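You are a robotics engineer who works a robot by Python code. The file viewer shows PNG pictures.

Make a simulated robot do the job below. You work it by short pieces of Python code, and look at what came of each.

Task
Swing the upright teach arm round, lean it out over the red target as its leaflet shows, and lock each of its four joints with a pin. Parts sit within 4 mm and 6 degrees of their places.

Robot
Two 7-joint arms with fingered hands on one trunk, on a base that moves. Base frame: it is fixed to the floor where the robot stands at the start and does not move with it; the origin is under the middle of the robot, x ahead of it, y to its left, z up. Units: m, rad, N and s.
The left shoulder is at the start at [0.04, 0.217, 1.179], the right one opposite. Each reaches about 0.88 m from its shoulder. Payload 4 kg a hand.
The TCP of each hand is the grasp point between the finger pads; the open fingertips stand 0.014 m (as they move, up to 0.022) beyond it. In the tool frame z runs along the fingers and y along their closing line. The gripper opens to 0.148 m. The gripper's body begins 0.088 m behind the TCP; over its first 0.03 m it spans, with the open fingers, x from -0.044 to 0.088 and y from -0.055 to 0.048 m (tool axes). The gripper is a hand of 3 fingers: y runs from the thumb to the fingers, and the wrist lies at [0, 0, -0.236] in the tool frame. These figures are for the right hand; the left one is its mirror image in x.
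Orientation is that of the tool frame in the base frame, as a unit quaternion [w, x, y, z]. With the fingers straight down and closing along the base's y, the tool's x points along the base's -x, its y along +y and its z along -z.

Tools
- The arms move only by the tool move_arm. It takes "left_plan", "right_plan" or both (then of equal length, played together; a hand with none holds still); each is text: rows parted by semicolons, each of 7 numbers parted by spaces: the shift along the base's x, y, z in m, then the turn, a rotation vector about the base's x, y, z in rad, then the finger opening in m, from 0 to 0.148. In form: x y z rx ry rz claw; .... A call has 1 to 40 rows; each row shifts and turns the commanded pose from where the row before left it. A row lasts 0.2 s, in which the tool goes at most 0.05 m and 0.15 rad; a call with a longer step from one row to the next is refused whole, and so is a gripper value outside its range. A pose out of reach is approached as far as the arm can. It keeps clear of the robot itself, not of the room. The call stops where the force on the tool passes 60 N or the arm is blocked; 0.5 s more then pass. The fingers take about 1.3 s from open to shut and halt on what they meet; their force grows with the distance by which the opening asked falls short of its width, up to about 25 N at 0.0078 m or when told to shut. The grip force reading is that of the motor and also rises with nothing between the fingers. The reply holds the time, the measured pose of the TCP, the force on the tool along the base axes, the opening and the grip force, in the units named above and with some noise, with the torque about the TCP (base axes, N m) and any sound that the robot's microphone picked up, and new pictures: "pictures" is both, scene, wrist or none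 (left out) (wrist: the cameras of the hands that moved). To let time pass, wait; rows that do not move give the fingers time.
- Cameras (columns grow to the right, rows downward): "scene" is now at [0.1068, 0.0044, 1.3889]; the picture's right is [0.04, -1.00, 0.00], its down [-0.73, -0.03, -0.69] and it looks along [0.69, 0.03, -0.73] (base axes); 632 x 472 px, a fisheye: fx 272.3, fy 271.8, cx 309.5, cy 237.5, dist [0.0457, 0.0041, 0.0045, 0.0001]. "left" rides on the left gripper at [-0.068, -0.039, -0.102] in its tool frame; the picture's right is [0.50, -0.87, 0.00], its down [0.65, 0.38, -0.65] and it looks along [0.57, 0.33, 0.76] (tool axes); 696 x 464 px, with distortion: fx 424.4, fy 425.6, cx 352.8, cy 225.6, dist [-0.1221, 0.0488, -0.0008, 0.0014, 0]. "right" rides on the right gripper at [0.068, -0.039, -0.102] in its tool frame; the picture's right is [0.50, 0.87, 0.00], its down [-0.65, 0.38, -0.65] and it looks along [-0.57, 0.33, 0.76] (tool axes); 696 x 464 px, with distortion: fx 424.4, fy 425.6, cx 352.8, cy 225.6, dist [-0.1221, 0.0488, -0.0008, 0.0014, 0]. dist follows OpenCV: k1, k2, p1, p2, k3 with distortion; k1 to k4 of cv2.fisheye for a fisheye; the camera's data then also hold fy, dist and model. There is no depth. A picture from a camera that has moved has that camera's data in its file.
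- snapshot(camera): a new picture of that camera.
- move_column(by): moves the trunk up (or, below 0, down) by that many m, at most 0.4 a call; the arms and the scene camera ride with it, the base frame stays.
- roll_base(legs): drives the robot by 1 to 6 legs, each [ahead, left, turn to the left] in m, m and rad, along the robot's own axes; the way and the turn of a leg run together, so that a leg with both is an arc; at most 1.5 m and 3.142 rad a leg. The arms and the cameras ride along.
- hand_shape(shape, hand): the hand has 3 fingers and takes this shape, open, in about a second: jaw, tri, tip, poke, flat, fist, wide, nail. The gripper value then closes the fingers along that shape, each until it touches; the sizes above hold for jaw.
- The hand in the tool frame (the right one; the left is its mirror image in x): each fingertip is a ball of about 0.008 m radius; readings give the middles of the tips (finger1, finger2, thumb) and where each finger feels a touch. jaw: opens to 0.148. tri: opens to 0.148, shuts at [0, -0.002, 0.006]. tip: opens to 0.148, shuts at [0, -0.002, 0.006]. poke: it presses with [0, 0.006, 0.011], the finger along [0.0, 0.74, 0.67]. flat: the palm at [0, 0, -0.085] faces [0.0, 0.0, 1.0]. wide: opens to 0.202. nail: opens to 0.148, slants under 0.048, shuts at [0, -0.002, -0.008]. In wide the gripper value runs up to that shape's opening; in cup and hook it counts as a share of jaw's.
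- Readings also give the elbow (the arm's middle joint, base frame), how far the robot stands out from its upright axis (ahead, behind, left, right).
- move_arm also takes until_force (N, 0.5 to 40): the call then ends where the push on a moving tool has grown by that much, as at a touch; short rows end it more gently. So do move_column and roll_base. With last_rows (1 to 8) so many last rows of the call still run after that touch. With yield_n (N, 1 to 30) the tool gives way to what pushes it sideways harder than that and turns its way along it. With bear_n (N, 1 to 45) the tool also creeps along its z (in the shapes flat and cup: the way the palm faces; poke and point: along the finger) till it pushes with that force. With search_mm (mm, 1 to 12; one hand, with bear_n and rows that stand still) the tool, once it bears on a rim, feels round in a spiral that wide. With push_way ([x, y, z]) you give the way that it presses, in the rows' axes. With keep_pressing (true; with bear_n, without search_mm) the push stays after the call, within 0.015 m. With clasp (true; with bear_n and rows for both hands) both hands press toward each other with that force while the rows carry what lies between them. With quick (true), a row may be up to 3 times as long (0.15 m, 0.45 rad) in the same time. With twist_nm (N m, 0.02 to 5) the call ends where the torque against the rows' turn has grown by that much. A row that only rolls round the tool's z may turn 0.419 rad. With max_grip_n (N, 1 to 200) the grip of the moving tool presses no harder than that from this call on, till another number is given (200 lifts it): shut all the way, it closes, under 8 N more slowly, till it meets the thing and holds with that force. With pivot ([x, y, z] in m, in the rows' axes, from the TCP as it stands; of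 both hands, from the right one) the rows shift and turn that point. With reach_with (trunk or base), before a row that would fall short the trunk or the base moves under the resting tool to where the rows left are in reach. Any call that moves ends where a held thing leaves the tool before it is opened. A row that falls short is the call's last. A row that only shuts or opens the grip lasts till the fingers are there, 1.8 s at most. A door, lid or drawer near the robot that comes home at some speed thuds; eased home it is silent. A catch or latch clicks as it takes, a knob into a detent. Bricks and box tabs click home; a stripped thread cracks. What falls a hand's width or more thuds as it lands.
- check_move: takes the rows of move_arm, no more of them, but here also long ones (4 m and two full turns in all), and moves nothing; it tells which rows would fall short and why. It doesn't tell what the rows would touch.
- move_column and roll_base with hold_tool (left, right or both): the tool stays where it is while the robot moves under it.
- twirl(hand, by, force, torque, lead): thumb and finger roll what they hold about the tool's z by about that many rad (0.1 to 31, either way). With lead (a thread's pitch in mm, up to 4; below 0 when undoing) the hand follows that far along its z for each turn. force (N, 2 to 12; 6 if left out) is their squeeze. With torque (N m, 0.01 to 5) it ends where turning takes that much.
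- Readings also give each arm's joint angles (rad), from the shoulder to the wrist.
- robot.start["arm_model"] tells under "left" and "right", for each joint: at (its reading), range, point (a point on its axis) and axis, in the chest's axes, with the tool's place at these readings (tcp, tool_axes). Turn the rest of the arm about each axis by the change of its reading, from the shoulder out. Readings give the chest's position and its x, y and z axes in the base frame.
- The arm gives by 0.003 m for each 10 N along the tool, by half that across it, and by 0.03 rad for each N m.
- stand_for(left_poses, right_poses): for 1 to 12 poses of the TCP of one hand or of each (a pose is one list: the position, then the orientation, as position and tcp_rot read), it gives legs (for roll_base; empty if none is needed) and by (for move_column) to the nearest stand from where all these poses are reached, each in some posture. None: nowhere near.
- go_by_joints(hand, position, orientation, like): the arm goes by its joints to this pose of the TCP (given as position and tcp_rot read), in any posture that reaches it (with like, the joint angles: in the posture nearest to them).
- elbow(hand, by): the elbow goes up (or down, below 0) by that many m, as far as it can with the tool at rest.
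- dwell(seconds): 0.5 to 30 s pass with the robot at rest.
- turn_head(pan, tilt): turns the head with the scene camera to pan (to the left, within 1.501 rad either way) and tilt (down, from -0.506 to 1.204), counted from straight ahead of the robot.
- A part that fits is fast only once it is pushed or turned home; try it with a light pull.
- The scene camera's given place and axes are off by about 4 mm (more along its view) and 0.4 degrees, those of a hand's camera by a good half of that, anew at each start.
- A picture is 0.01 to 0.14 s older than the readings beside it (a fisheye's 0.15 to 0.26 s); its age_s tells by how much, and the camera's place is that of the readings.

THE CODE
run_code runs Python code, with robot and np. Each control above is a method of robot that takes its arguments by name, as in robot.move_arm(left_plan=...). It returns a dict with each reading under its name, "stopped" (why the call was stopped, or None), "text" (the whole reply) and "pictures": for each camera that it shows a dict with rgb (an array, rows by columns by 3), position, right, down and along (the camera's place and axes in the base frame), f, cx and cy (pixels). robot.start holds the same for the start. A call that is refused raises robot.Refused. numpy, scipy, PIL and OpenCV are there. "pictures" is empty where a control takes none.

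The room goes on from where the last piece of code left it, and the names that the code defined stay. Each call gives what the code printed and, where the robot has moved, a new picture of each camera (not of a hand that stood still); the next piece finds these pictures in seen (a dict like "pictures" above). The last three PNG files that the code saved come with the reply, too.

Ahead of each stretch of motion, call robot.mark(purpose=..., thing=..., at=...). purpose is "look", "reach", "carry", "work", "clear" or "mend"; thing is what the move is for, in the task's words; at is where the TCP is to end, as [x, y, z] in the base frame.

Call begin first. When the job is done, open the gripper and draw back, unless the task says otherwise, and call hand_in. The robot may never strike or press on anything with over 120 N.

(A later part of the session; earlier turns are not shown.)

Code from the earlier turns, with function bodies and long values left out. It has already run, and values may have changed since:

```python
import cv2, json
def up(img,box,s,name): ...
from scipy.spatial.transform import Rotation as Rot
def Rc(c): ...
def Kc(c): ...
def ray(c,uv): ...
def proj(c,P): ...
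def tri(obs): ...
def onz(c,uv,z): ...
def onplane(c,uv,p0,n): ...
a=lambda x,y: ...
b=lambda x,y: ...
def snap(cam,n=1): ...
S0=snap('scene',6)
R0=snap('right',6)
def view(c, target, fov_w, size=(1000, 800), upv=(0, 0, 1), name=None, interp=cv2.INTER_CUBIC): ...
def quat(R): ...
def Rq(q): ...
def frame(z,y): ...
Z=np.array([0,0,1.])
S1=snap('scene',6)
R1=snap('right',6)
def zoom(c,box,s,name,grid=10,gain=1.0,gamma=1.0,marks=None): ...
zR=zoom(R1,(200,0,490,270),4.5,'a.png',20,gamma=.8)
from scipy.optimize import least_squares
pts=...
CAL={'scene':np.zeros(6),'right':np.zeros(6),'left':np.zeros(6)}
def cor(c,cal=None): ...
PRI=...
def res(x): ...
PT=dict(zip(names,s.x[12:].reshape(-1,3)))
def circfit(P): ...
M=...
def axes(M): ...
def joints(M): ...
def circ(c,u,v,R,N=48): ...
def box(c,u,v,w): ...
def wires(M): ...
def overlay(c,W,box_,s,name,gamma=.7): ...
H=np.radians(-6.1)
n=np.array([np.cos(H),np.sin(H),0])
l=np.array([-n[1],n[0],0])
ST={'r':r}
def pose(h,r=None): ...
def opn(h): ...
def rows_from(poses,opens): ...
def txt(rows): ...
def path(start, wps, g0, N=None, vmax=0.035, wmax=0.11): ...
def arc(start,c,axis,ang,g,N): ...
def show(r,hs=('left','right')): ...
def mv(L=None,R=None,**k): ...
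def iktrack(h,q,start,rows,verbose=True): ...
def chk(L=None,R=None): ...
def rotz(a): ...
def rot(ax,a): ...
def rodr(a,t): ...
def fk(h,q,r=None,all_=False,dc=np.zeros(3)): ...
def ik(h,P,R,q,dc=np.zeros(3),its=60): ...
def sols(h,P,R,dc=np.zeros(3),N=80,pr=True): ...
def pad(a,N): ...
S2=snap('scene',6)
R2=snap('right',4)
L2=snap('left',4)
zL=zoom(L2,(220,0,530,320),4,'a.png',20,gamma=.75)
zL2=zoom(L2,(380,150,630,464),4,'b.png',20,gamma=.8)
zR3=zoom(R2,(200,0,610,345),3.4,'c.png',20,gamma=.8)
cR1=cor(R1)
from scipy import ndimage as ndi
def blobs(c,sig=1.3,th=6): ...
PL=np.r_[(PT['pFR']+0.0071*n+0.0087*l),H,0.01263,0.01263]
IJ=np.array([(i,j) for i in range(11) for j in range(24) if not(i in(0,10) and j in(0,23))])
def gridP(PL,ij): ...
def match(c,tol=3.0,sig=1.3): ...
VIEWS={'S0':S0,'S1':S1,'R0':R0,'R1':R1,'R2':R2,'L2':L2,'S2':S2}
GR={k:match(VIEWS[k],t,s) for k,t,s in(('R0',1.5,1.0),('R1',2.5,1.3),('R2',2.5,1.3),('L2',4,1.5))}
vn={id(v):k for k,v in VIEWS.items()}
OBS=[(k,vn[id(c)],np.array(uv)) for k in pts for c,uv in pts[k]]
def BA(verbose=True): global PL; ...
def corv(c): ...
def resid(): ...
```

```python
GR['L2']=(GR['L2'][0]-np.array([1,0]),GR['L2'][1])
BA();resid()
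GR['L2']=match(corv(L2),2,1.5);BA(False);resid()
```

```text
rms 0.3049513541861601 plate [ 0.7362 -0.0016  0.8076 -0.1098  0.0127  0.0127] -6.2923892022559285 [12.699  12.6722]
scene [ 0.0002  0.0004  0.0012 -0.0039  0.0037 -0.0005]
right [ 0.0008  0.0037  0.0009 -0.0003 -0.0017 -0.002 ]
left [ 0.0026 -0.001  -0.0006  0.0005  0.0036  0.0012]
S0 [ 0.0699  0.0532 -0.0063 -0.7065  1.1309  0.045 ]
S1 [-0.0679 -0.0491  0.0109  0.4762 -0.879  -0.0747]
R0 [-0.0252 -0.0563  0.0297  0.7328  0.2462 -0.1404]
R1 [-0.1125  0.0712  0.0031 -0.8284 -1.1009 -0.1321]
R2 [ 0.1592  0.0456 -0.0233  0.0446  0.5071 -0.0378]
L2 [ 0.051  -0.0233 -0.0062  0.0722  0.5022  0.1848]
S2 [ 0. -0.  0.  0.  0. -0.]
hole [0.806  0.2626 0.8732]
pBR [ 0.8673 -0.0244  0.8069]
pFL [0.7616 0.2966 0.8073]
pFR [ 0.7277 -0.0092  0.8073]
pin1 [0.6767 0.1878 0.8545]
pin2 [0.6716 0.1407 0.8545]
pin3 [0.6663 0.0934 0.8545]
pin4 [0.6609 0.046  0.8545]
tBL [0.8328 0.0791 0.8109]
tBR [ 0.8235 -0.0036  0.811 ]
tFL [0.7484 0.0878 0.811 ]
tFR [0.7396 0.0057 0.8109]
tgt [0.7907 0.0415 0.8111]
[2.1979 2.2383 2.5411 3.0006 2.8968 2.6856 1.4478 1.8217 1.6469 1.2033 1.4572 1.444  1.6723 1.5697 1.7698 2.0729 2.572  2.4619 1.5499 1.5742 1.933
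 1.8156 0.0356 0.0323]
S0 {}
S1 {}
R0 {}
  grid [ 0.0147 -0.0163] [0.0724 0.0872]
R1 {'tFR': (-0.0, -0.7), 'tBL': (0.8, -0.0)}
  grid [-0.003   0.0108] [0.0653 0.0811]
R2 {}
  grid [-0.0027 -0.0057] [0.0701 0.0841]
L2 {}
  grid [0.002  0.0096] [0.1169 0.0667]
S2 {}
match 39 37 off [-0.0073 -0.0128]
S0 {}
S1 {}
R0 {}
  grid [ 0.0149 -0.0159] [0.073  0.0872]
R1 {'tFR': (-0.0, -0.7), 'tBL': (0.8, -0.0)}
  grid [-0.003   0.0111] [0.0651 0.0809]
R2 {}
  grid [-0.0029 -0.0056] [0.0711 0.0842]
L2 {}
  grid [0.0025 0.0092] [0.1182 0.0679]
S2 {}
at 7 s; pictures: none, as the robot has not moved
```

```python
H=PL[3]; n=np.array([np.cos(H),np.sin(H),0]); l=np.array([-n[1],n[0],0]); rr=-l
cL2,cR2,cR1=corv(L2),corv(R2),corv(R1)
zt=PT['hole'][2]
for c,f,us in((cL2,zL2,[(62,810),(85,690),(100,950),(200,1060),(370,1094),(520,1065),(650,970),(760,730),(720,580),(600,487)]),(cR2,zR3,[(699,1050),(760,990),(940,955),(1100,977),(1198,1060),(1150,1125),(960,1163),(740,1115)]),(cR1,zR,[(950,809),(1050,826),(1130,886),(1157,970),(1130,1060),(1060,1120),(960,1152),(850,826),(760,880),(709,965)])):
    print(circfit([onz(c,f(*u),zt) for u in us]))
Cc=circfit([onz(cL2,zL2(*u),zt) for u in [(62,810),(85,690),(100,950),(200,1060),(370,1094),(520,1065),(650,970),(760,730),(720,580),(600,487)]])[0]
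f1,f2=onz(cL2,zL2(213,686),zt),onz(cL2,zL2(502,581),zt);d=f2-f1
hv=PT['hole'][:2]-Cc
print('foot',f1,f2,np.linalg.norm(d),np.degrees(np.arctan2(d[1],d[0]))+90,'hole',np.linalg.norm(hv),np.degrees(np.arctan2(-hv[1],-hv[0])))
M['C']=Cc;M['zt']=zt;M['psi']=np.arctan2(-hv[1],-hv[0]);n1,r1=axes(M);C3=np.r_[Cc,zt]
print('foot n',(f1-C3)@n1,(f2-C3)@n1,(f1-C3)@r1,(f2-C3)@r1)
print('C on plate',(C3-PL[:3])@n,(C3-PL[:3])@l,'tgt',(PT['tgt']-C3)@n,(PT['tgt']-C3)@rr)
def loc(c,uv,nn,n1=n1,r1=r1):
    P=onplane(c,uv,C3+n1*nn,n1);return np.array([(P-C3)@r1,P[2]])
for nn in(0.019,0.021,0.023):
    print('sh disc',nn,circfit([loc(cL2,zL(*u),nn) for u in[(603,1060),(700,1195),(1158,1000),(1115,1110),(806,1226),(640,1150)]]),[loc(cL2,zL(*u),nn) for u in[(1006,928),(908,908)]])
for nn in(0.006,0.008,0.010):
    print('link1',nn,[loc(cL2,zL(*u),nn) for u in[(897,1122),(818,993)]])
    print('el disc',nn,circfit([loc(cL2,zL(*u),nn) for u in[(70,400),(100,560),(200,700),(480,771),(700,705),(840,540),(870,400),(118,222)]]),[loc(cL2,zL(*u),nn) for u in[(717,317),(614,209)]])
for nn in(-0.007,-0.005,-0.003):
    print('link2',nn,[loc(cL2,zL(*u),nn) for u in[(467,509),(303,256),(272,256),(334,256),(241,256),(366,256)]])
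```

```text
(array([0.8244, 0.2206]), np.float64(0.05982498426559693))
(array([0.8229, 0.2199]), np.float64(0.05897139604591668))
(array([0.8232, 0.2211]), np.float64(0.059925478966036595))
foot [0.8578 0.212  0.8735] [0.8081 0.1895 0.8735] 0.0545329910647043 -65.65664282469359 hole 0.04576917630969624 -66.17988140925824
foot n 0.021430805876094913 0.021928807102229636 -0.02705869689741637 0.027472020219103267
C on plate 0.06321130093370012 0.23051505661413535 tgt -0.013794188996576046 0.18162630463375226
sh disc 0.019 (array([0.0009, 0.9304]), np.float64(0.04311693882117966)) [array([0.0265, 0.9447]), array([0.0153, 0.9558])]
sh disc 0.021 (array([0.0004, 0.9284]), np.float64(0.043584877464205495)) [array([0.0263, 0.9428]), array([0.015, 0.954])]
sh disc 0.023 (array([-0.0001,  0.9263]), np.float64(0.044052816107220304)) [array([0.0261, 0.9409]), array([0.0147, 0.9522])]
link1 0.006 [array([0.0003, 0.9284]), array([0.0006, 0.9593])]
el disc 0.006 (array([-0.0003,  1.053 ]), np.float64(0.0434462251640534)) [array([0.0305, 1.0533]), array([0.0265, 1.0685])]
link1 0.008 [array([-0.0002,  0.9261]), array([0.0001, 0.9574])]
el disc 0.008 (array([-0.0009,  1.0522]), np.float64(0.04395352388801577)) [array([0.0303, 1.0525]), array([0.0263, 1.0679])]
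link1 0.01 [array([-0.0008,  0.9238]), array([-0.0004,  0.9555])]
el disc 0.01 (array([-0.0014,  1.0514]), np.float64(0.04446082261196672)) [array([0.0302, 1.0517]), array([0.0261, 1.0673])]
link2 -0.007 [array([0.0003, 1.053 ]), array([0.0006, 1.0834]), array([-0.0019,  1.0849]), array([0.0031, 1.0819]), array([-0.0044,  1.0864]), array([0.0057, 1.0804])]
link2 -0.005 [array([-0.0003,  1.0522]), array([0.0001, 1.0829]), array([-0.0024,  1.0844]), array([0.0026, 1.0814]), array([-0.005 ,  1.0859]), array([0.0052, 1.0798])]
link2 -0.003 [array([-0.0008,  1.0513]), array([-0.0005,  1.0824]), array([-0.003 ,  1.0839]), array([0.0021, 1.0809]), array([-0.0056,  1.0855]), array([0.0047, 1.0793])]
at 7 s; pictures: none, as the robot has not moved
```

```python
M.update(C=np.array([0.824,0.2206]),zs=0.928,L1=0.1243,L2=0.12,Rd=0.044,n0=0.0275,dn=0.0135,psi=np.radians(-66.0))
n1,r1=axes(M);C3=np.r_[M['C'],M['zt']];J,U,W=joints(M)
E=J[1]+n1*0.014
Rg=frame(n1,-r1);Pg=E-0.006*n1
robot.mark(purpose="reach",thing="teach arm (rim of its elbow disc)",at=list(map(float,Pg)))
ra=path(pose('left'),[(Pg,Rg,0.104)],0.125,N=5)
r=mv(L=ra+[[0,0,0,0,0,0,0.104]])
print(Pg-pose('left')[0],Rot.from_matrix(Rg@pose('left')[1].T).as_rotvec())
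L3=snap('left',3);L3['cam']='left'
def tipsW(h):
    p,R=pose(h);return p+np.array(ST['r'][h+'_fingertips'])@R.T
print((tipsW('left')-E)@np.c_[n1,r1,Z])
overlay(L3,wires(M),(0,0,696,464),1.8,'a.png',gamma=.9)
S3=snap('scene',4);S3['cam']='scene';overlay(S3,wires(M),(190,110,320,280),6,'b.png',gamma=.8)
```

```text
t 8.7 stopped None
left p [0.8255, 0.2127, 1.0514] q [0.593, 0.388, 0.592, -0.383] F [0.5, 0.3, -0.9] T [0.0, 0.02, 0.01] open 0.1034 grip 0.0
   tips [[-0.0519, 0.0296, 0.0057], [0.0515, 0.0301, 0.0062], [-0.0001, -0.0596, 0.0057]] j [0.77, 0.892, -0.846, 1.899, -1.154, 0.36, -2.59] elb [0.5365, 0.6275, 1.0152]
  > left joints allow a turn about the tool's z of: [0.524, -6.283]
  > chest position: [0.2585, 0.1708, 1.1779]
[0.0018 0.0006 0.0009] [-0.0052  0.005   0.0017]
[[-0.0003 -0.0274  0.0512]
 [-0.0001 -0.0286 -0.0522]
 [-0.0006  0.0615 -0.0012]]
at 9 s; pictures: scene, left, a.png, b.png
```

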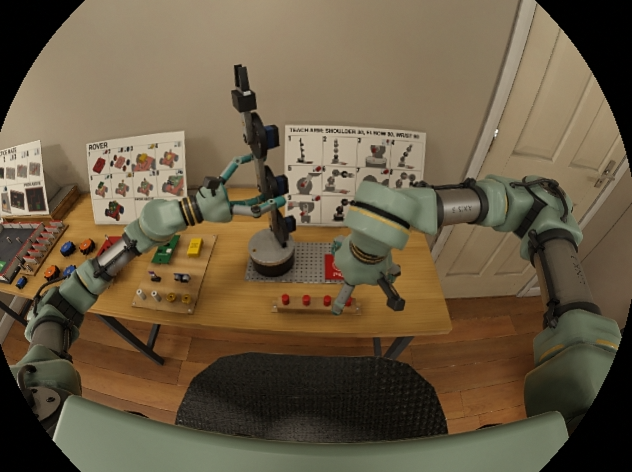

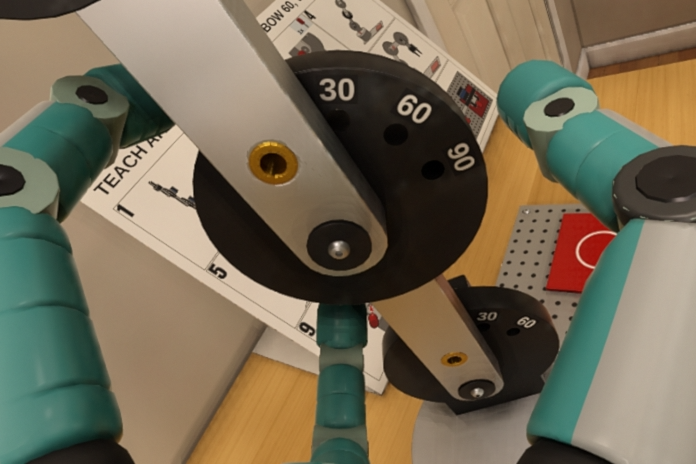

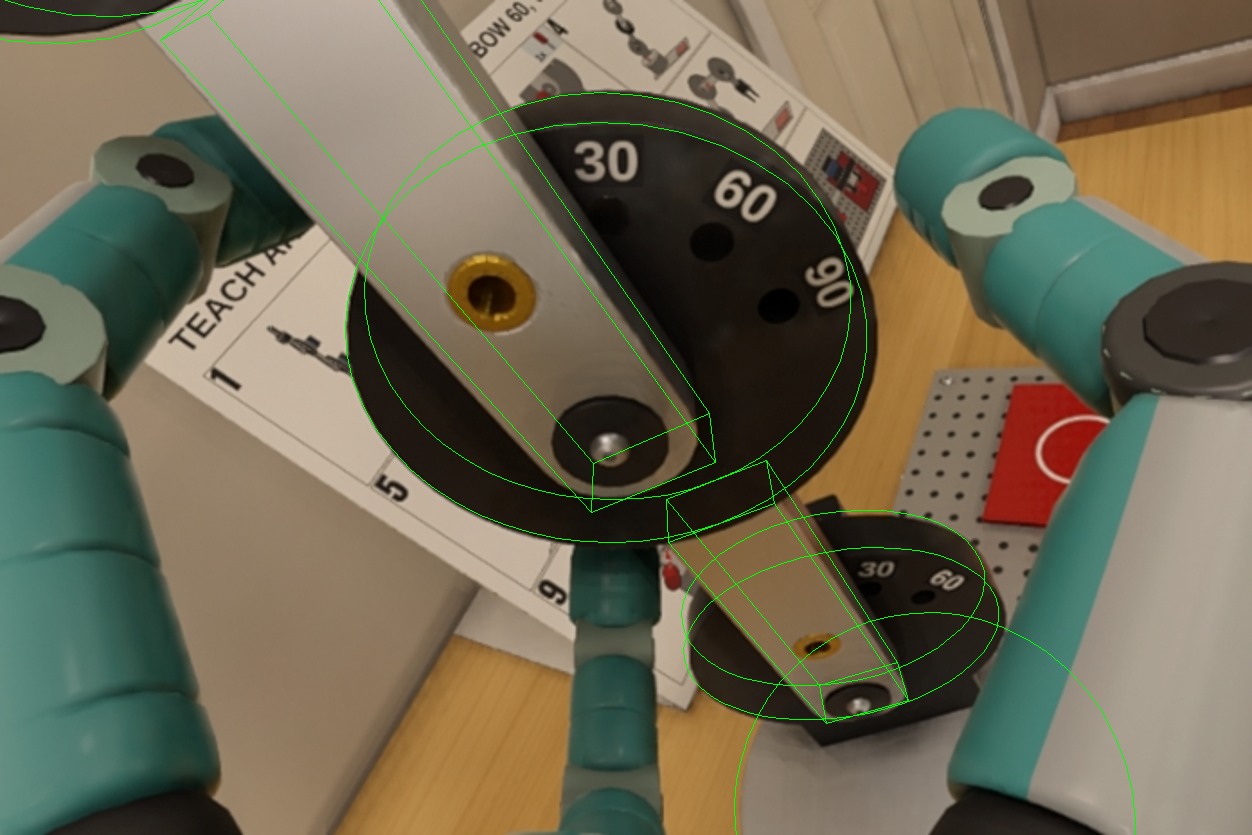

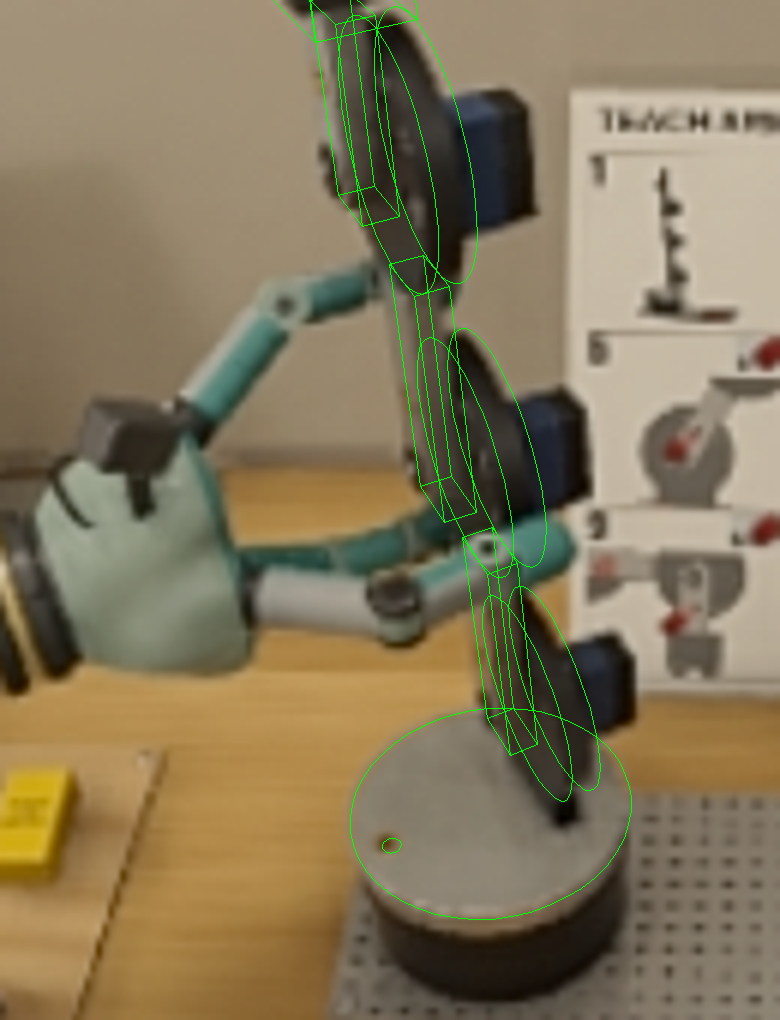

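```python
d=-0.001*r1+0.0007*Z
r=mv(L=[list(d)+[0,0,0,0.095],[0,0,0,0,0,0,0.075],[0,0,0,0,0,0,0.075],[0,0,0,0,0,0,0.075]],max_grip_n=18)
print((tipsW('left')-E)@np.c_[n1,r1,Z])
rb,pe=arc(pose('left'),C3,Z,np.radians(54),0.075,12)
print(chk(L=rb))
```

```text
t 9.9 stopped None
left p [0.8277, 0.2135, 1.0515] q [0.593, 0.387, 0.593, -0.384] F [2.2, -0.1, 0.7] T [0.04, -0.01, 0.02] open 0.0821 grip 18.0
   tips [[-0.0405, 0.0237, 0.0052], [0.0432, 0.0247, 0.0057], [0.0, -0.0503, 0.0061]] j [0.773, 0.89, -0.846, 1.894, -1.154, 0.363, -2.59] elb [0.5373, 0.6256, 1.017]
  > left_mean force: [1.03, -0.27, 0.29]
  > left_touch: [[-0.0355, 0.0211, 0.0057], [0.0384, 0.0221, 0.0065], [0.0014, -0.0447, 0.0056]]
  > right_mean force: [-0.07, 0.17, 0.08]
  > left joints allow a turn about the tool's z of: [0.524, -6.283]
  > chest position: [0.2582, 0.1706, 1.1783]
[[-0.0007 -0.024   0.0398]
 [-0.0004 -0.0253 -0.0439]
 [ 0.      0.0498 -0.001 ]]
every row is in reach
at 10 s; pictures: scene, left
```

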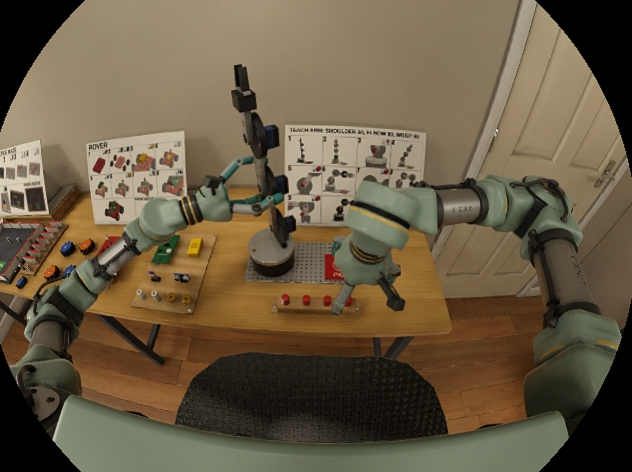

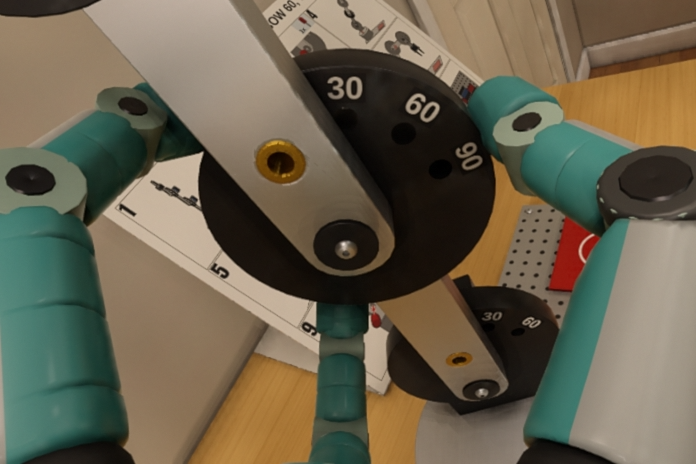

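```python
rb,pe=arc(pose('left'),C3,Z,np.radians(58),0.075,14)
print(chk(L=rb))
robot.mark(purpose="work",thing="teach arm (swing round)",at=list(map(float,pe[0])))
r=mv(L=rb,twist_nm=1.5)
print(pe[0]-pose('left')[0],Rot.from_matrix(pe[1]@pose('left')[1].T).as_rotvec())
L4=snap('left',3);L4['cam']='left';R4=snap('right',3);R4['cam']='right'
```

```text
every row is in reach
t 13.0 stopped stopped in row 13 (left hand): the held thing left the tool; the commanded pose is now the measured one
left p [0.8322, 0.2177, 1.051] q [0.699, 0.103, 0.7, -0.102] F [0.4, -0.4, -0.1] T [0.04, -0.03, -0.02] open 0.0768 grip 0.0
   tips [[-0.0412, 0.0236, 0.0062], [0.0384, 0.0229, 0.0061], [0.0002, -0.0455, 0.0065]] j [1.25, 0.714, -1.672, 2.313, 0.136, -1.742, -2.546] elb [0.6182, 0.5622, 1.0851]
  > left joints allow a turn about the tool's z of: [1.396, -4.189]
  > chest position: [0.2577, 0.1704, 1.1785]
  > stopped in row 13 (left hand): the held thing left the tool; the commanded pose is now the measured one
[-0.0002  0.0023  0.0005] [0.0025 0.0002 0.1504]
at 13 s; pictures: scene, left
```

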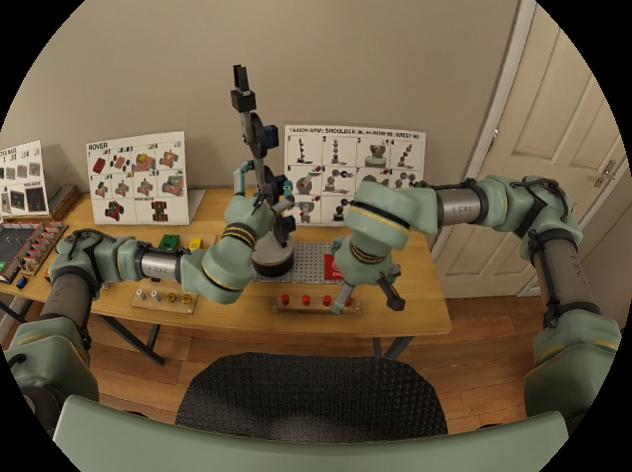

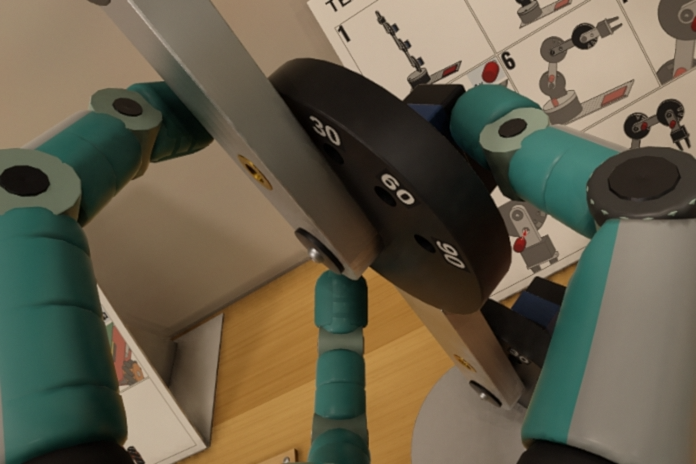

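```python
S4=snap('scene',4);S4['cam']='scene'
zR4=zoom(R4,(370,220,580,464),5,'a.png',20,gamma=.7)
zL4=zoom(L4,(180,0,600,464),2.7,'b.png',20,gamma=.7)
M2=dict(M);M2['psi']=np.radians(-58)
overlay(S4,wires(M2),(200,55,320,280),5.5,'c.png',gamma=.8)
```

```text
at 13 s; pictures: a.png, b.png, c.png
```

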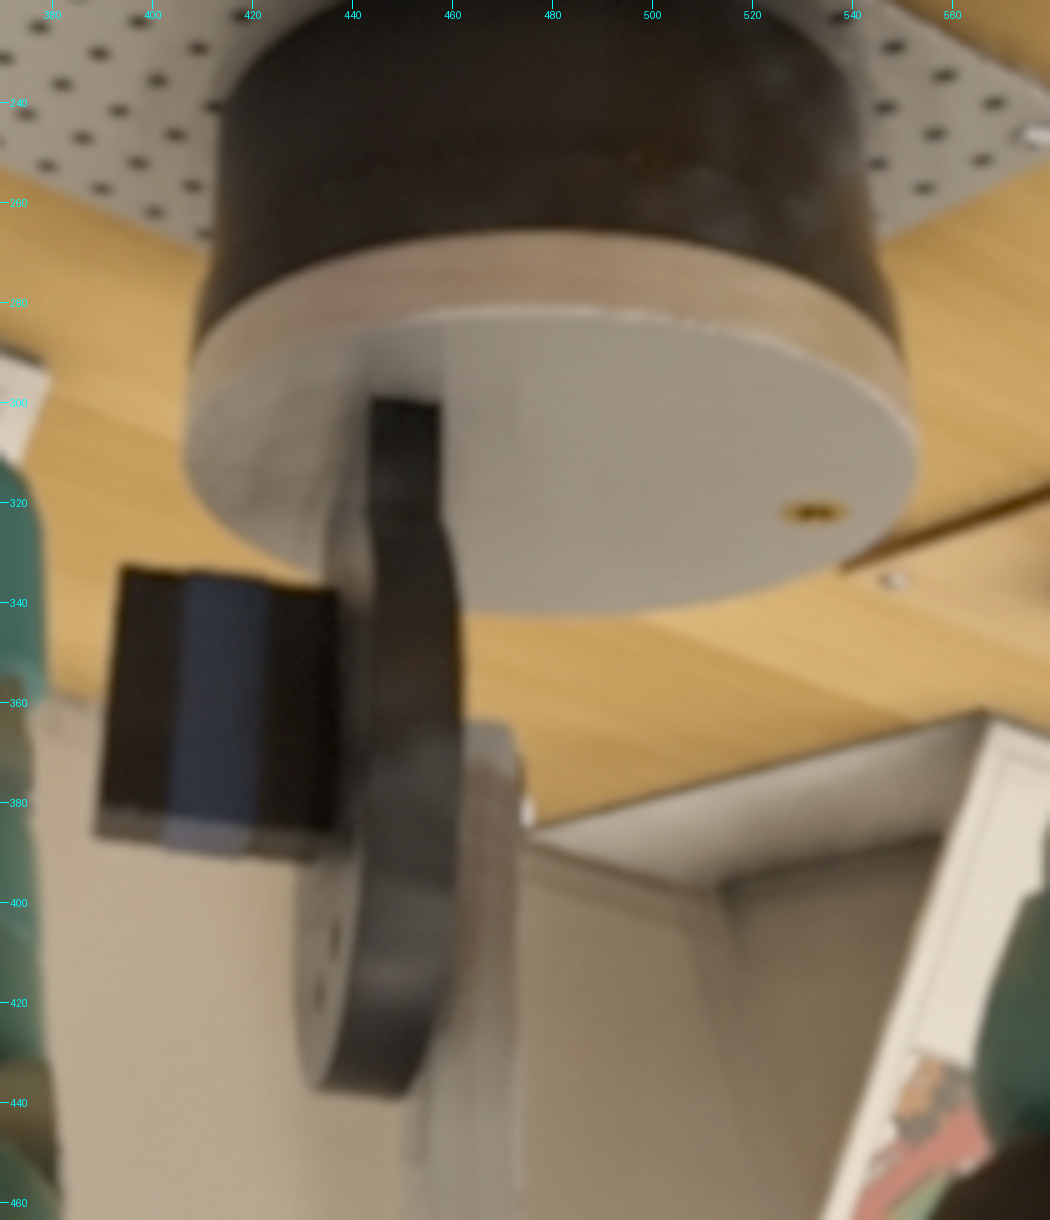

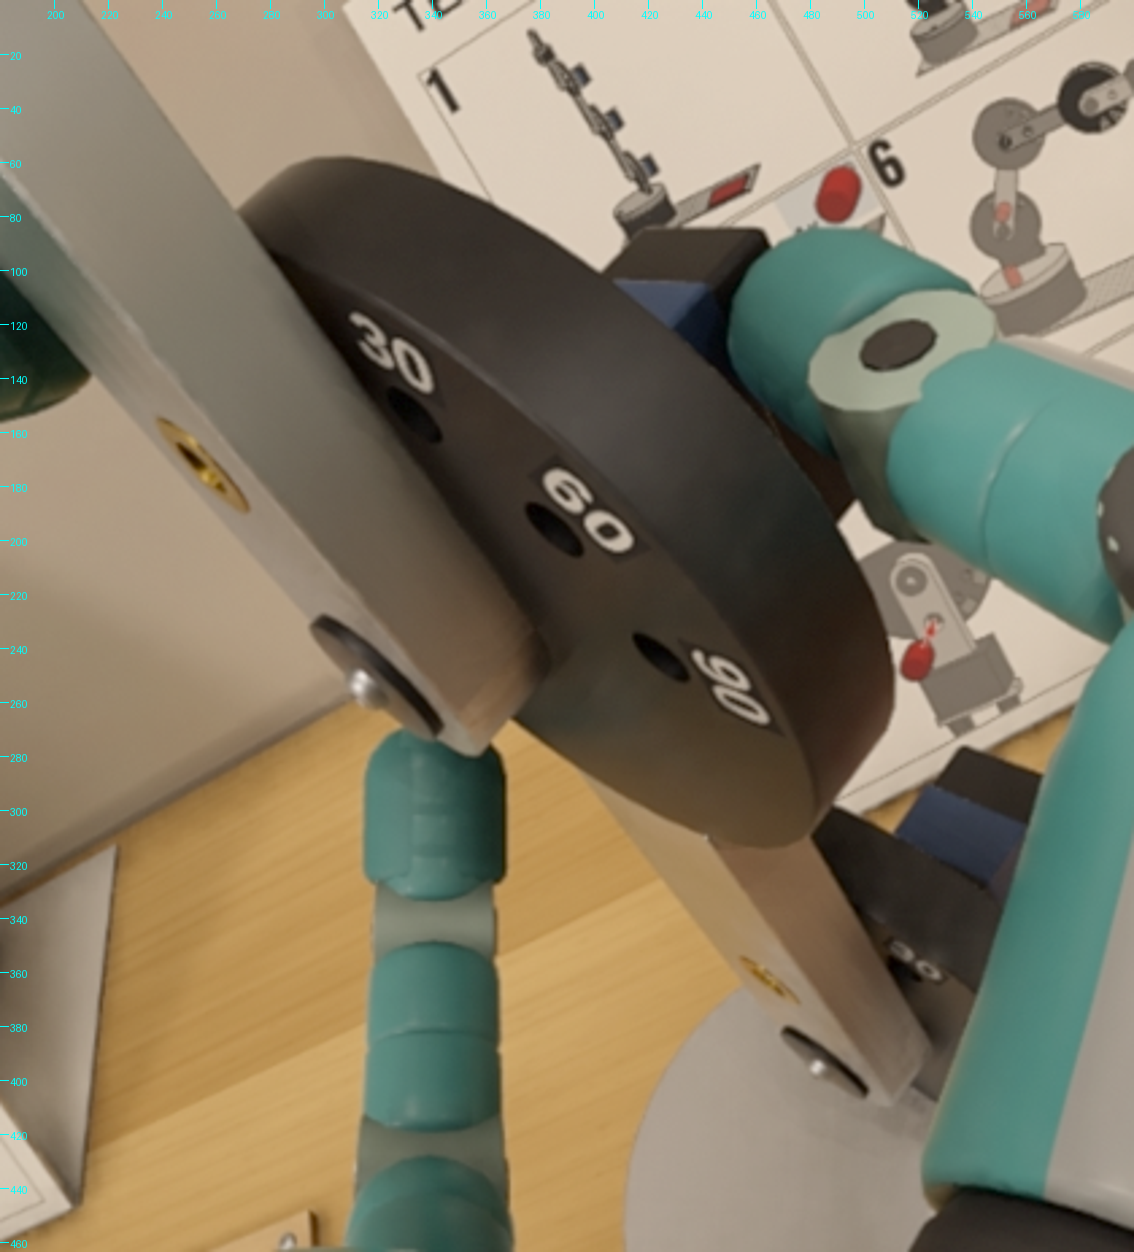

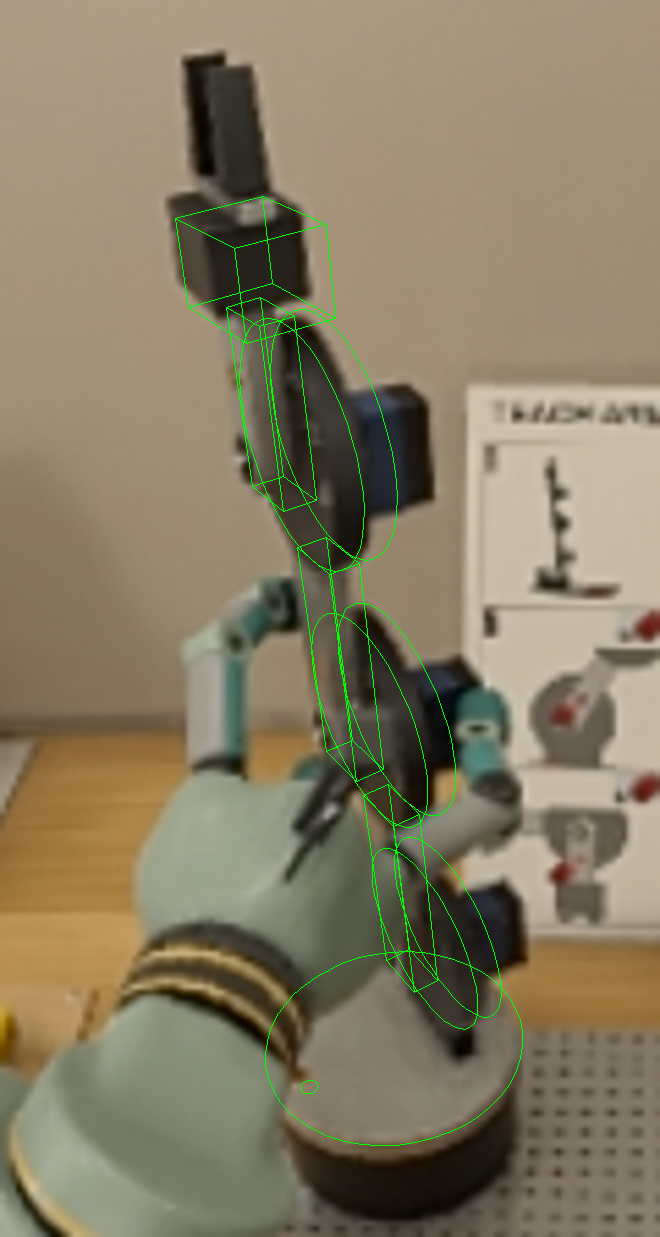

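```python
def hand_pts(h,P,R,g):
    Rr=g/2+0.008;o=[];sx=1 if h=='right' else -1
    for a in (30,150,270):
        e=np.array([np.cos(np.radians(a)),np.sin(np.radians(a)),0])
        b=e*0.033+Z*-0.088;k=e*(0.046+0.36*(Rr-0.008))+Z*-0.038;t=e*Rr+Z*0.006
        for s in np.linspace(0,1,6): o.append(np.r_[b+(k-b)*s,0.012])
        for s in np.linspace(0,1,8)[1:]: o.append(np.r_[k+(t-k)*s,0.011-0.003*s])
    for z_,rad in((-0.115,0.03),): 
        for a in range(0,360,60): o.append([0.02*np.cos(np.radians(a)),0.02*np.sin(np.radians(a)),z_,rad])
    o+=[[0,0,-0.15,0.04],[0,0,-0.19,0.04],[0,0,-0.235,0.06],[0,0,-0.28,0.06],[sx*0.072,-0.042,-0.11,0.022],[sx*0.05,-0.03,-0.115,0.012]]
    o=np.array(o);return P+o[:,:3]@R.T,o[:,3]
def sd_box(X,c,A,hs):
    q=np.abs((X-c)@np.array(A).T)-hs;return np.linalg.norm(np.maximum(q,0),axis=1)+np.minimum(q.max(1),0)
def sd_cyl(X,c,ax,R,hh):
    d=X-c;a=d@ax;q=np.c_[np.linalg.norm(d-a[:,None]*ax,axis=1)-R,np.abs(a)-hh];return np.linalg.norm(np.maximum(q,0),axis=1)+np.minimum(q.max(1),0)
PINS={}  # extra pins: name -> (centre of head, axis)
def sdf(X,M):
    n_,r_=axes(M);J,U,W=joints(M);Up=[Z]+U;Wp=[r_]+W;o={}
    o['turn']=sd_cyl(X,np.r_[M['C'],0.84],Z,0.06,M['zt']-0.84);o['table']=X[:,2]-0.811
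    o['foot']=sd_box(X,np.r_[M['C'],0.89]+n_*M['n0'],[n_,r_,Z],[.006,.0275,.02])
    for i in range(3):
        nn=M['n0']-i*M['dn'];L=[M['L1'],M['L2'],0.06][i]
        o['disc%d'%i]=sd_cyl(X,J[i]+n_*nn,n_,M['Rd'],.006)
        o['motor%d'%i]=sd_box(X,J[i]+n_*(nn+.024),[n_,Wp[i],Up[i]],[.018,.012,.022])
        o['link%d'%(i+1)]=sd_box(X,J[i]+n_*(nn-M['dn'])+U[i]*(L-.013)/2,[n_,W[i],U[i]],[.0065,.013,(L+.013)/2])
    nb=M['n0']-3*M['dn']
    o['block']=sd_box(X,J[2]+n_*nb+U[2]*.07,[n_,W[2],U[2]],[.016,.024,.018])
    o['claw']=sd_box(X,J[2]+n_*nb+U[2]*.11,[n_,W[2],U[2]],[.007,.02,.025])
    pc=(PT['pin1']+PT['pin4'])/2;o['rack']=sd_box(X,np.r_[pc[:2],0.818],[n,l,Z],[.016,.096,.015])
    for k,(c,a) in PINS.items(): o[k]=sd_cyl(X,c,a,.008,.011)
    return o
for k in('pin1','pin2','pin3','pin4'): PINS[k]=(PT[k]-Z*.011,Z)
def poses_of(start,rows):
    P,R=start;o=[]
    for x in rows:
        P=P+np.array(x[:3]);R=Rot.from_rotvec(x[3:6]).as_matrix()@R;o.append((P,R,x[6]))
    return o
def clear(h,start,rows,Ms=None,skip=(),k=2):
    out=[]
    for i,(P,R,g) in enumerate(poses_of(start,rows)):
        X,rad=hand_pts(h,P,R,g);o=sdf(X,Ms[i] if isinstance(Ms,list) else (Ms or M))
        d=sorted(((v-rad).min(),a) for a,v in o.items() if a not in skip)
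        out.append('%d:'%(i+1)+','.join('%s %.0f'%(a,1000*v) for v,a in d[:k]))
    print(' | '.join(out))
def hp(head,pitch,roll=0):
    hd=np.radians(head);pt=np.radians(pitch);f=np.array([np.cos(hd),np.sin(hd),0])
    return frame(f*np.cos(pt)-Z*np.sin(pt),[-f[1],f[0],0])@rotz(np.radians(roll))
def pushpose(psi,head,pitch,gap=0.0,rT=0.0385):
    # thumb ball on the shoulder disc's front face at radius rT
    M_=dict(M);M_['psi']=psi;n_,r_=axes(M_);R=hp(head,pitch)
    tp=np.array([[.007,.004,.006],[-.007,.004,.006],[0,-.008,.006]])@R.T
    lead=(tp@n_).max()
    P=np.r_[M['C'],M['zs']]+r_*(rT-tp[2]@r_)+n_*(0.0215-0.008-lead-gap)-Z*tp[2,2]
    return P,R,M_
p0,R0_=pose('left')
Pp,Rp,_=pushpose(M['psi'],-45,15,0.006)
w1=(p0-0.012*R0_[:,2],hp(-19,0),0.106)
w2=(E-0.06*hp(-35,0)[:,2]-Z*0.003,hp(-30,3),0.10)
w3=(Pp-0.035*n1+Z*0.03,hp(-42,12),0.01)
ra=path((p0,R0_),[w1,w2,w3,(Pp,Rp,0.0)],0.077,N=14,vmax=0.03)
ra=[[0,0,0,0,0,0,0.098]]+ra
for x in ra[1:3]: x[6]=max(x[6],0.104)
clear('left',(p0,R0_),ra)
ps=[pushpose(M['psi']+t*(H-M['psi']),-45+t*45,15) for t in np.linspace(0,1,11)]
rb=rows_from([(Pp,Rp)]+[x[:2] for x in ps],[0]*11)
clear('left',(Pp,Rp),rb,[x[2] for x in ps],k=3)
print(chk(L=ra+rb));o=iktrack('left',ST['r']['left_joint angles'],(p0,R0_),ra+rb)
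```

```text
1:motor1 6,link2 7 | 2:link2 8,disc1 9 | 3:disc1 8,link2 12 | 4:disc1 7,link2 21 | 5:disc1 17,link2 30 | 6:disc1 23,link2 34 | 7:disc1 21,link2 29 | 8:disc1 24,link2 25 | 9:link2 24,disc1 33 | 10:link1 33,disc1 35 | 11:link1 32,disc0 39 | 12:link1 28,disc0 36 | 13:link1 19,disc0 26 | 14:link1 10,disc0 15 | 15:link1 6,disc0 6
1:disc0 0,link1 5,foot 10 | 2:disc0 0,link1 4,foot 10 | 3:disc0 -0,link1 4,foot 10 | 4:disc0 0,link1 4,foot 9 | 5:disc0 0,link1 4,foot 9 | 6:disc0 -0,link1 3,foot 9 | 7:disc0 0,link1 3,foot 9 | 8:disc0 0,link1 2,foot 8 | 9:disc0 0,link1 2,foot 8 | 10:disc0 0,link1 1,foot 8 | 11:disc0 0,link1 1,foot 8
every row is in reach
[ 1.25  0.71 -1.68  2.29  0.13 -1.72 -2.54] [0.62 0.56 1.08] 
[ 1.26  0.74 -1.7   2.32  0.1  -1.69 -2.54] [0.62 0.57 1.09] 
[ 1.27  0.78 -1.72  2.36  0.07 -1.64 -2.55] [0.61 0.58 1.09] 
[ 1.29  0.84 -1.75  2.41  0.03 -1.57 -2.57] [0.6 0.6 1.1] 
[ 1.31  0.9  -1.79  2.45 -0.01 -1.47 -2.58] [0.59 0.62 1.11] 
[ 1.34  0.95 -1.82  2.46 -0.06 -1.35 -2.6 ] [0.58 0.63 1.12] 
[ 1.37  0.98 -1.84  2.44 -0.08 -1.25 -2.63] [0.57 0.64 1.13] 
[ 1.37  0.99 -1.87  2.41 -0.13 -1.15 -2.64] [0.57 0.64 1.13] 
[ 1.35  1.   -1.9   2.36 -0.2  -1.06 -2.64] [0.56 0.65 1.12] 
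[ 1.34  1.01 -1.93  2.32 -0.28 -0.96 -2.63] [0.56 0.65 1.12] 
[ 1.33  1.01 -1.95  2.27 -0.33 -0.88 -2.63] [0.56 0.65 1.12] 
[ 1.32  0.99 -1.96  2.24 -0.35 -0.84 -2.63] [0.56 0.64 1.11] 
[ 1.32  0.96 -1.96  2.21 -0.35 -0.82 -2.63] [0.57 0.64 1.11] 
[ 1.32  0.92 -1.96  2.18 -0.34 -0.81 -2.64] [0.58 0.63 1.11] 
[ 1.33  0.9  -1.97  2.15 -0.33 -0.8  -2.64] [0.59 0.62 1.11] 
[ 1.33  0.88 -1.97  2.14 -0.31 -0.8  -2.64] [0.59 0.61 1.11] 
[ 1.31  0.84 -1.95  2.17 -0.21 -0.96 -2.64] [0.6 0.6 1.1] 
[ 1.28  0.8  -1.92  2.19 -0.11 -1.12 -2.63] [0.6  0.59 1.09] 
[ 1.25  0.76 -1.89  2.2  -0.02 -1.27 -2.61] [0.61 0.58 1.08] 
[ 1.21  0.71 -1.84  2.2   0.07 -1.41 -2.59] [0.61 0.56 1.07] 
[ 1.17  0.67 -1.8   2.2   0.14 -1.56 -2.57] [0.62 0.55 1.05] 
[ 1.13  0.62 -1.74  2.19  0.22 -1.69 -2.54] [0.62 0.53 1.04] 
[ 1.09  0.57 -1.69  2.17  0.28 -1.82 -2.51] [0.62 0.52 1.03] 
[ 1.05  0.52 -1.63  2.14  0.34 -1.94 -2.49] [0.62 0.5  1.01] 
[ 1.01  0.47 -1.57  2.1   0.38 -2.05 -2.46] [0.62 0.48 1.  ] 
[ 0.96  0.42 -1.51  2.06  0.42 -2.15 -2.44] [0.62 0.47 0.98]
at 13 s; pictures: scene
```

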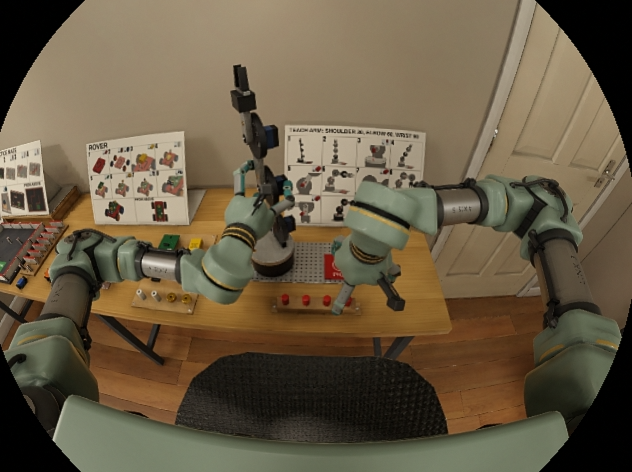

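```python
robot.mark(purpose="mend",thing="teach arm (grip slipped; go to push its shoulder disc round)",at=list(map(float,Pp)))
r=mv(L=ra,max_grip_n=25)
print(Pp-pose('left')[0],Rot.from_matrix(Rp@pose('left')[1].T).as_rotvec())
print((tipsW('left')-np.r_[M['C'],M['zs']])@np.c_[n1,r1,Z])
L5=snap('left',3);L5['cam']='left';R5=snap('right',3);R5['cam']='right'
overlay(L5,wires(M),(0,0,696,464),1.8,'a.png',gamma=.9)
zoom(R5,(370,220,600,464),4,'b.png',20,gamma=.7)
```

```text
t 17.6 stopped None
left p [0.7934, 0.2087, 0.9305] q [0.561, 0.307, 0.732, -0.234] F [-0.9, 0.0, -0.9] T [0.01, -0.01, -0.02] open 0.0 grip 25.1
   tips [[-0.005, 0.0026, 0.0057], [0.005, 0.0038, 0.0059], [-0.0001, -0.0062, 0.0064]] j [1.316, 0.908, -1.944, 2.168, -0.309, -0.792, -2.677] elb [0.5855, 0.621, 1.1094]
  > left joints allow a turn about the tool's z of: [0.873, -6.283]
  > chest position: [0.2573, 0.1712, 1.1782]
[ 0.     -0.0009 -0.0009] [-0.0027 -0.      0.0074]
[[ 0.0039  0.028   0.0058]
 [ 0.0012  0.0277 -0.0039]
 [ 0.0064  0.0364  0.0009]]
at 18 s; pictures: scene, left, a.png, b.png
```

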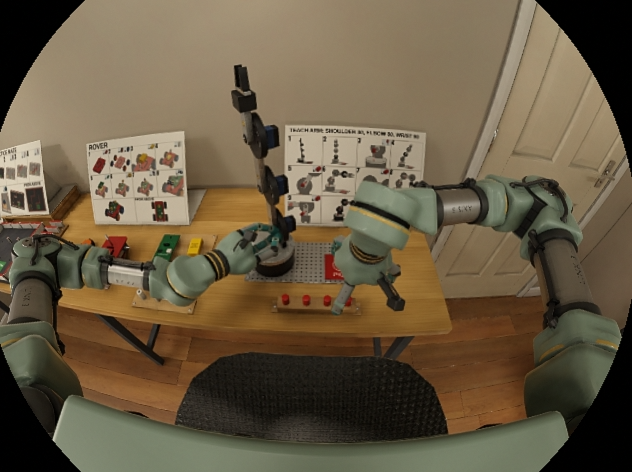

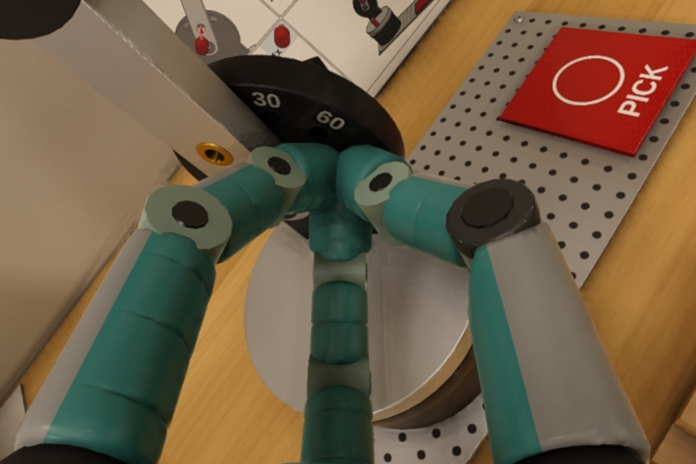

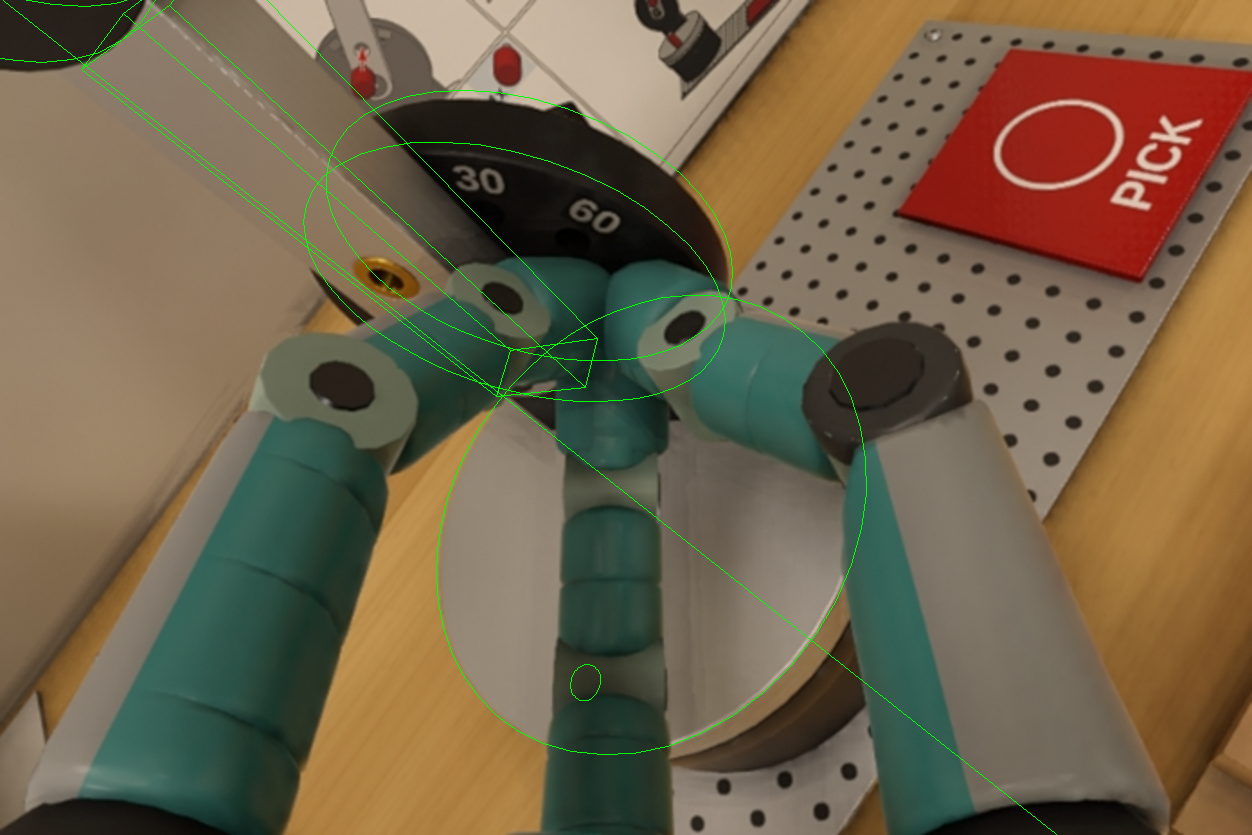

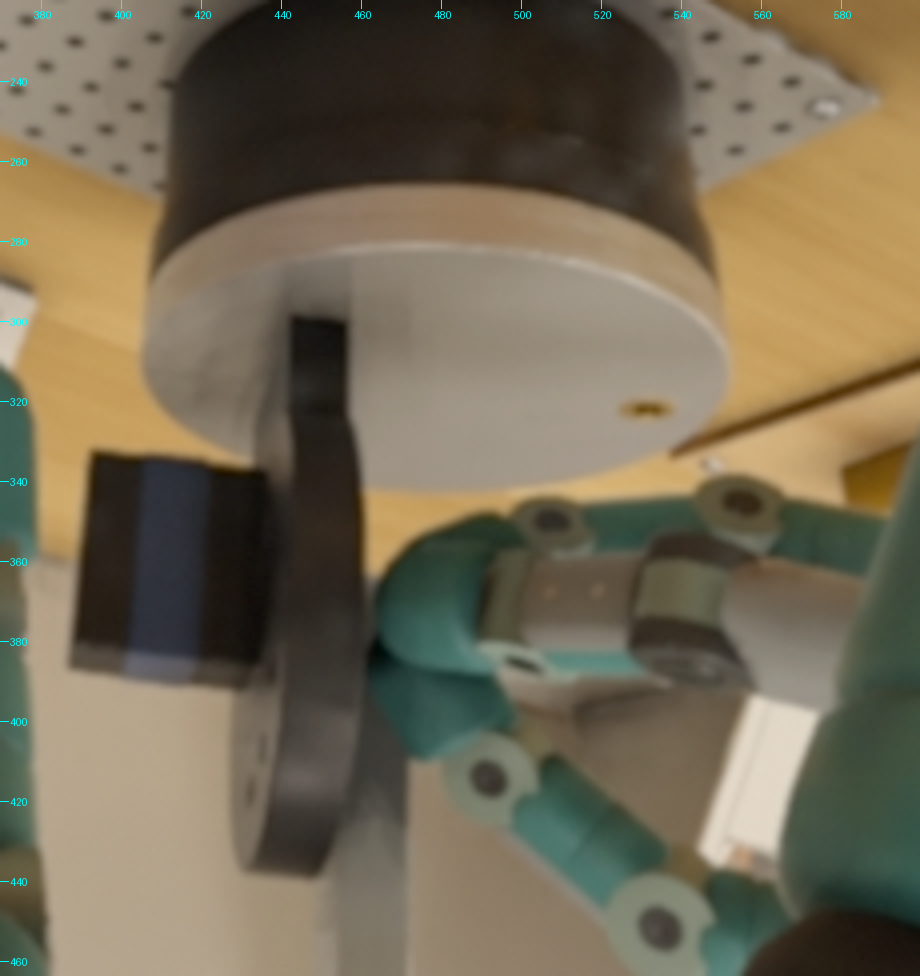

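```python
psi0=M['psi']
def pushrows(start,t0,t1,N,gap=0.0):
    ps=[pushpose(psi0+t*(H-psi0),-45+t*45,15,gap,rT=0.0395) for t in np.linspace(t0,t1,N)]
    return rows_from([start]+[x[:2] for x in ps],[0]*N),ps[-1][:2]
rb,CL=pushrows((Pp,Rp),0,0.33,5)
robot.mark(purpose="work",thing="teach arm (swing round)",at=list(map(float,pushpose(H,0,15)[0])))
r=mv(L=rb,until_force=32)
print(CL[0]-pose('left')[0],Rot.from_matrix(CL[1]@pose('left')[1].T).as_rotvec())
R6=snap('right',3);R6['cam']='right'
zR6=zoom(R6,(370,220,600,464),4,'b.png',20,gamma=.7)
```

```text
t 19.2 stopped None
left p [0.8009, 0.1985, 0.9284] q [0.585, 0.206, 0.768, -0.159] F [-8.2, 9.5, 0.9] T [-0.04, 0.0, 0.01] open 0.0 grip 25.4
   tips [[-0.0043, 0.0037, 0.0055], [0.0059, 0.0039, 0.0061], [-0.0002, -0.0047, 0.0048]] j [1.237, 0.759, -1.873, 2.232, 0.021, -1.328, -2.616] elb [0.6108, 0.5797, 1.0779]
  > left joints allow a turn about the tool's z of: [1.047, -4.887]
  > chest position: [0.2572, 0.1727, 1.1779]
[ 0.0029 -0.0051  0.0012] [-0.0004 -0.007   0.0004]
at 19 s; pictures: scene, left, b.png
```

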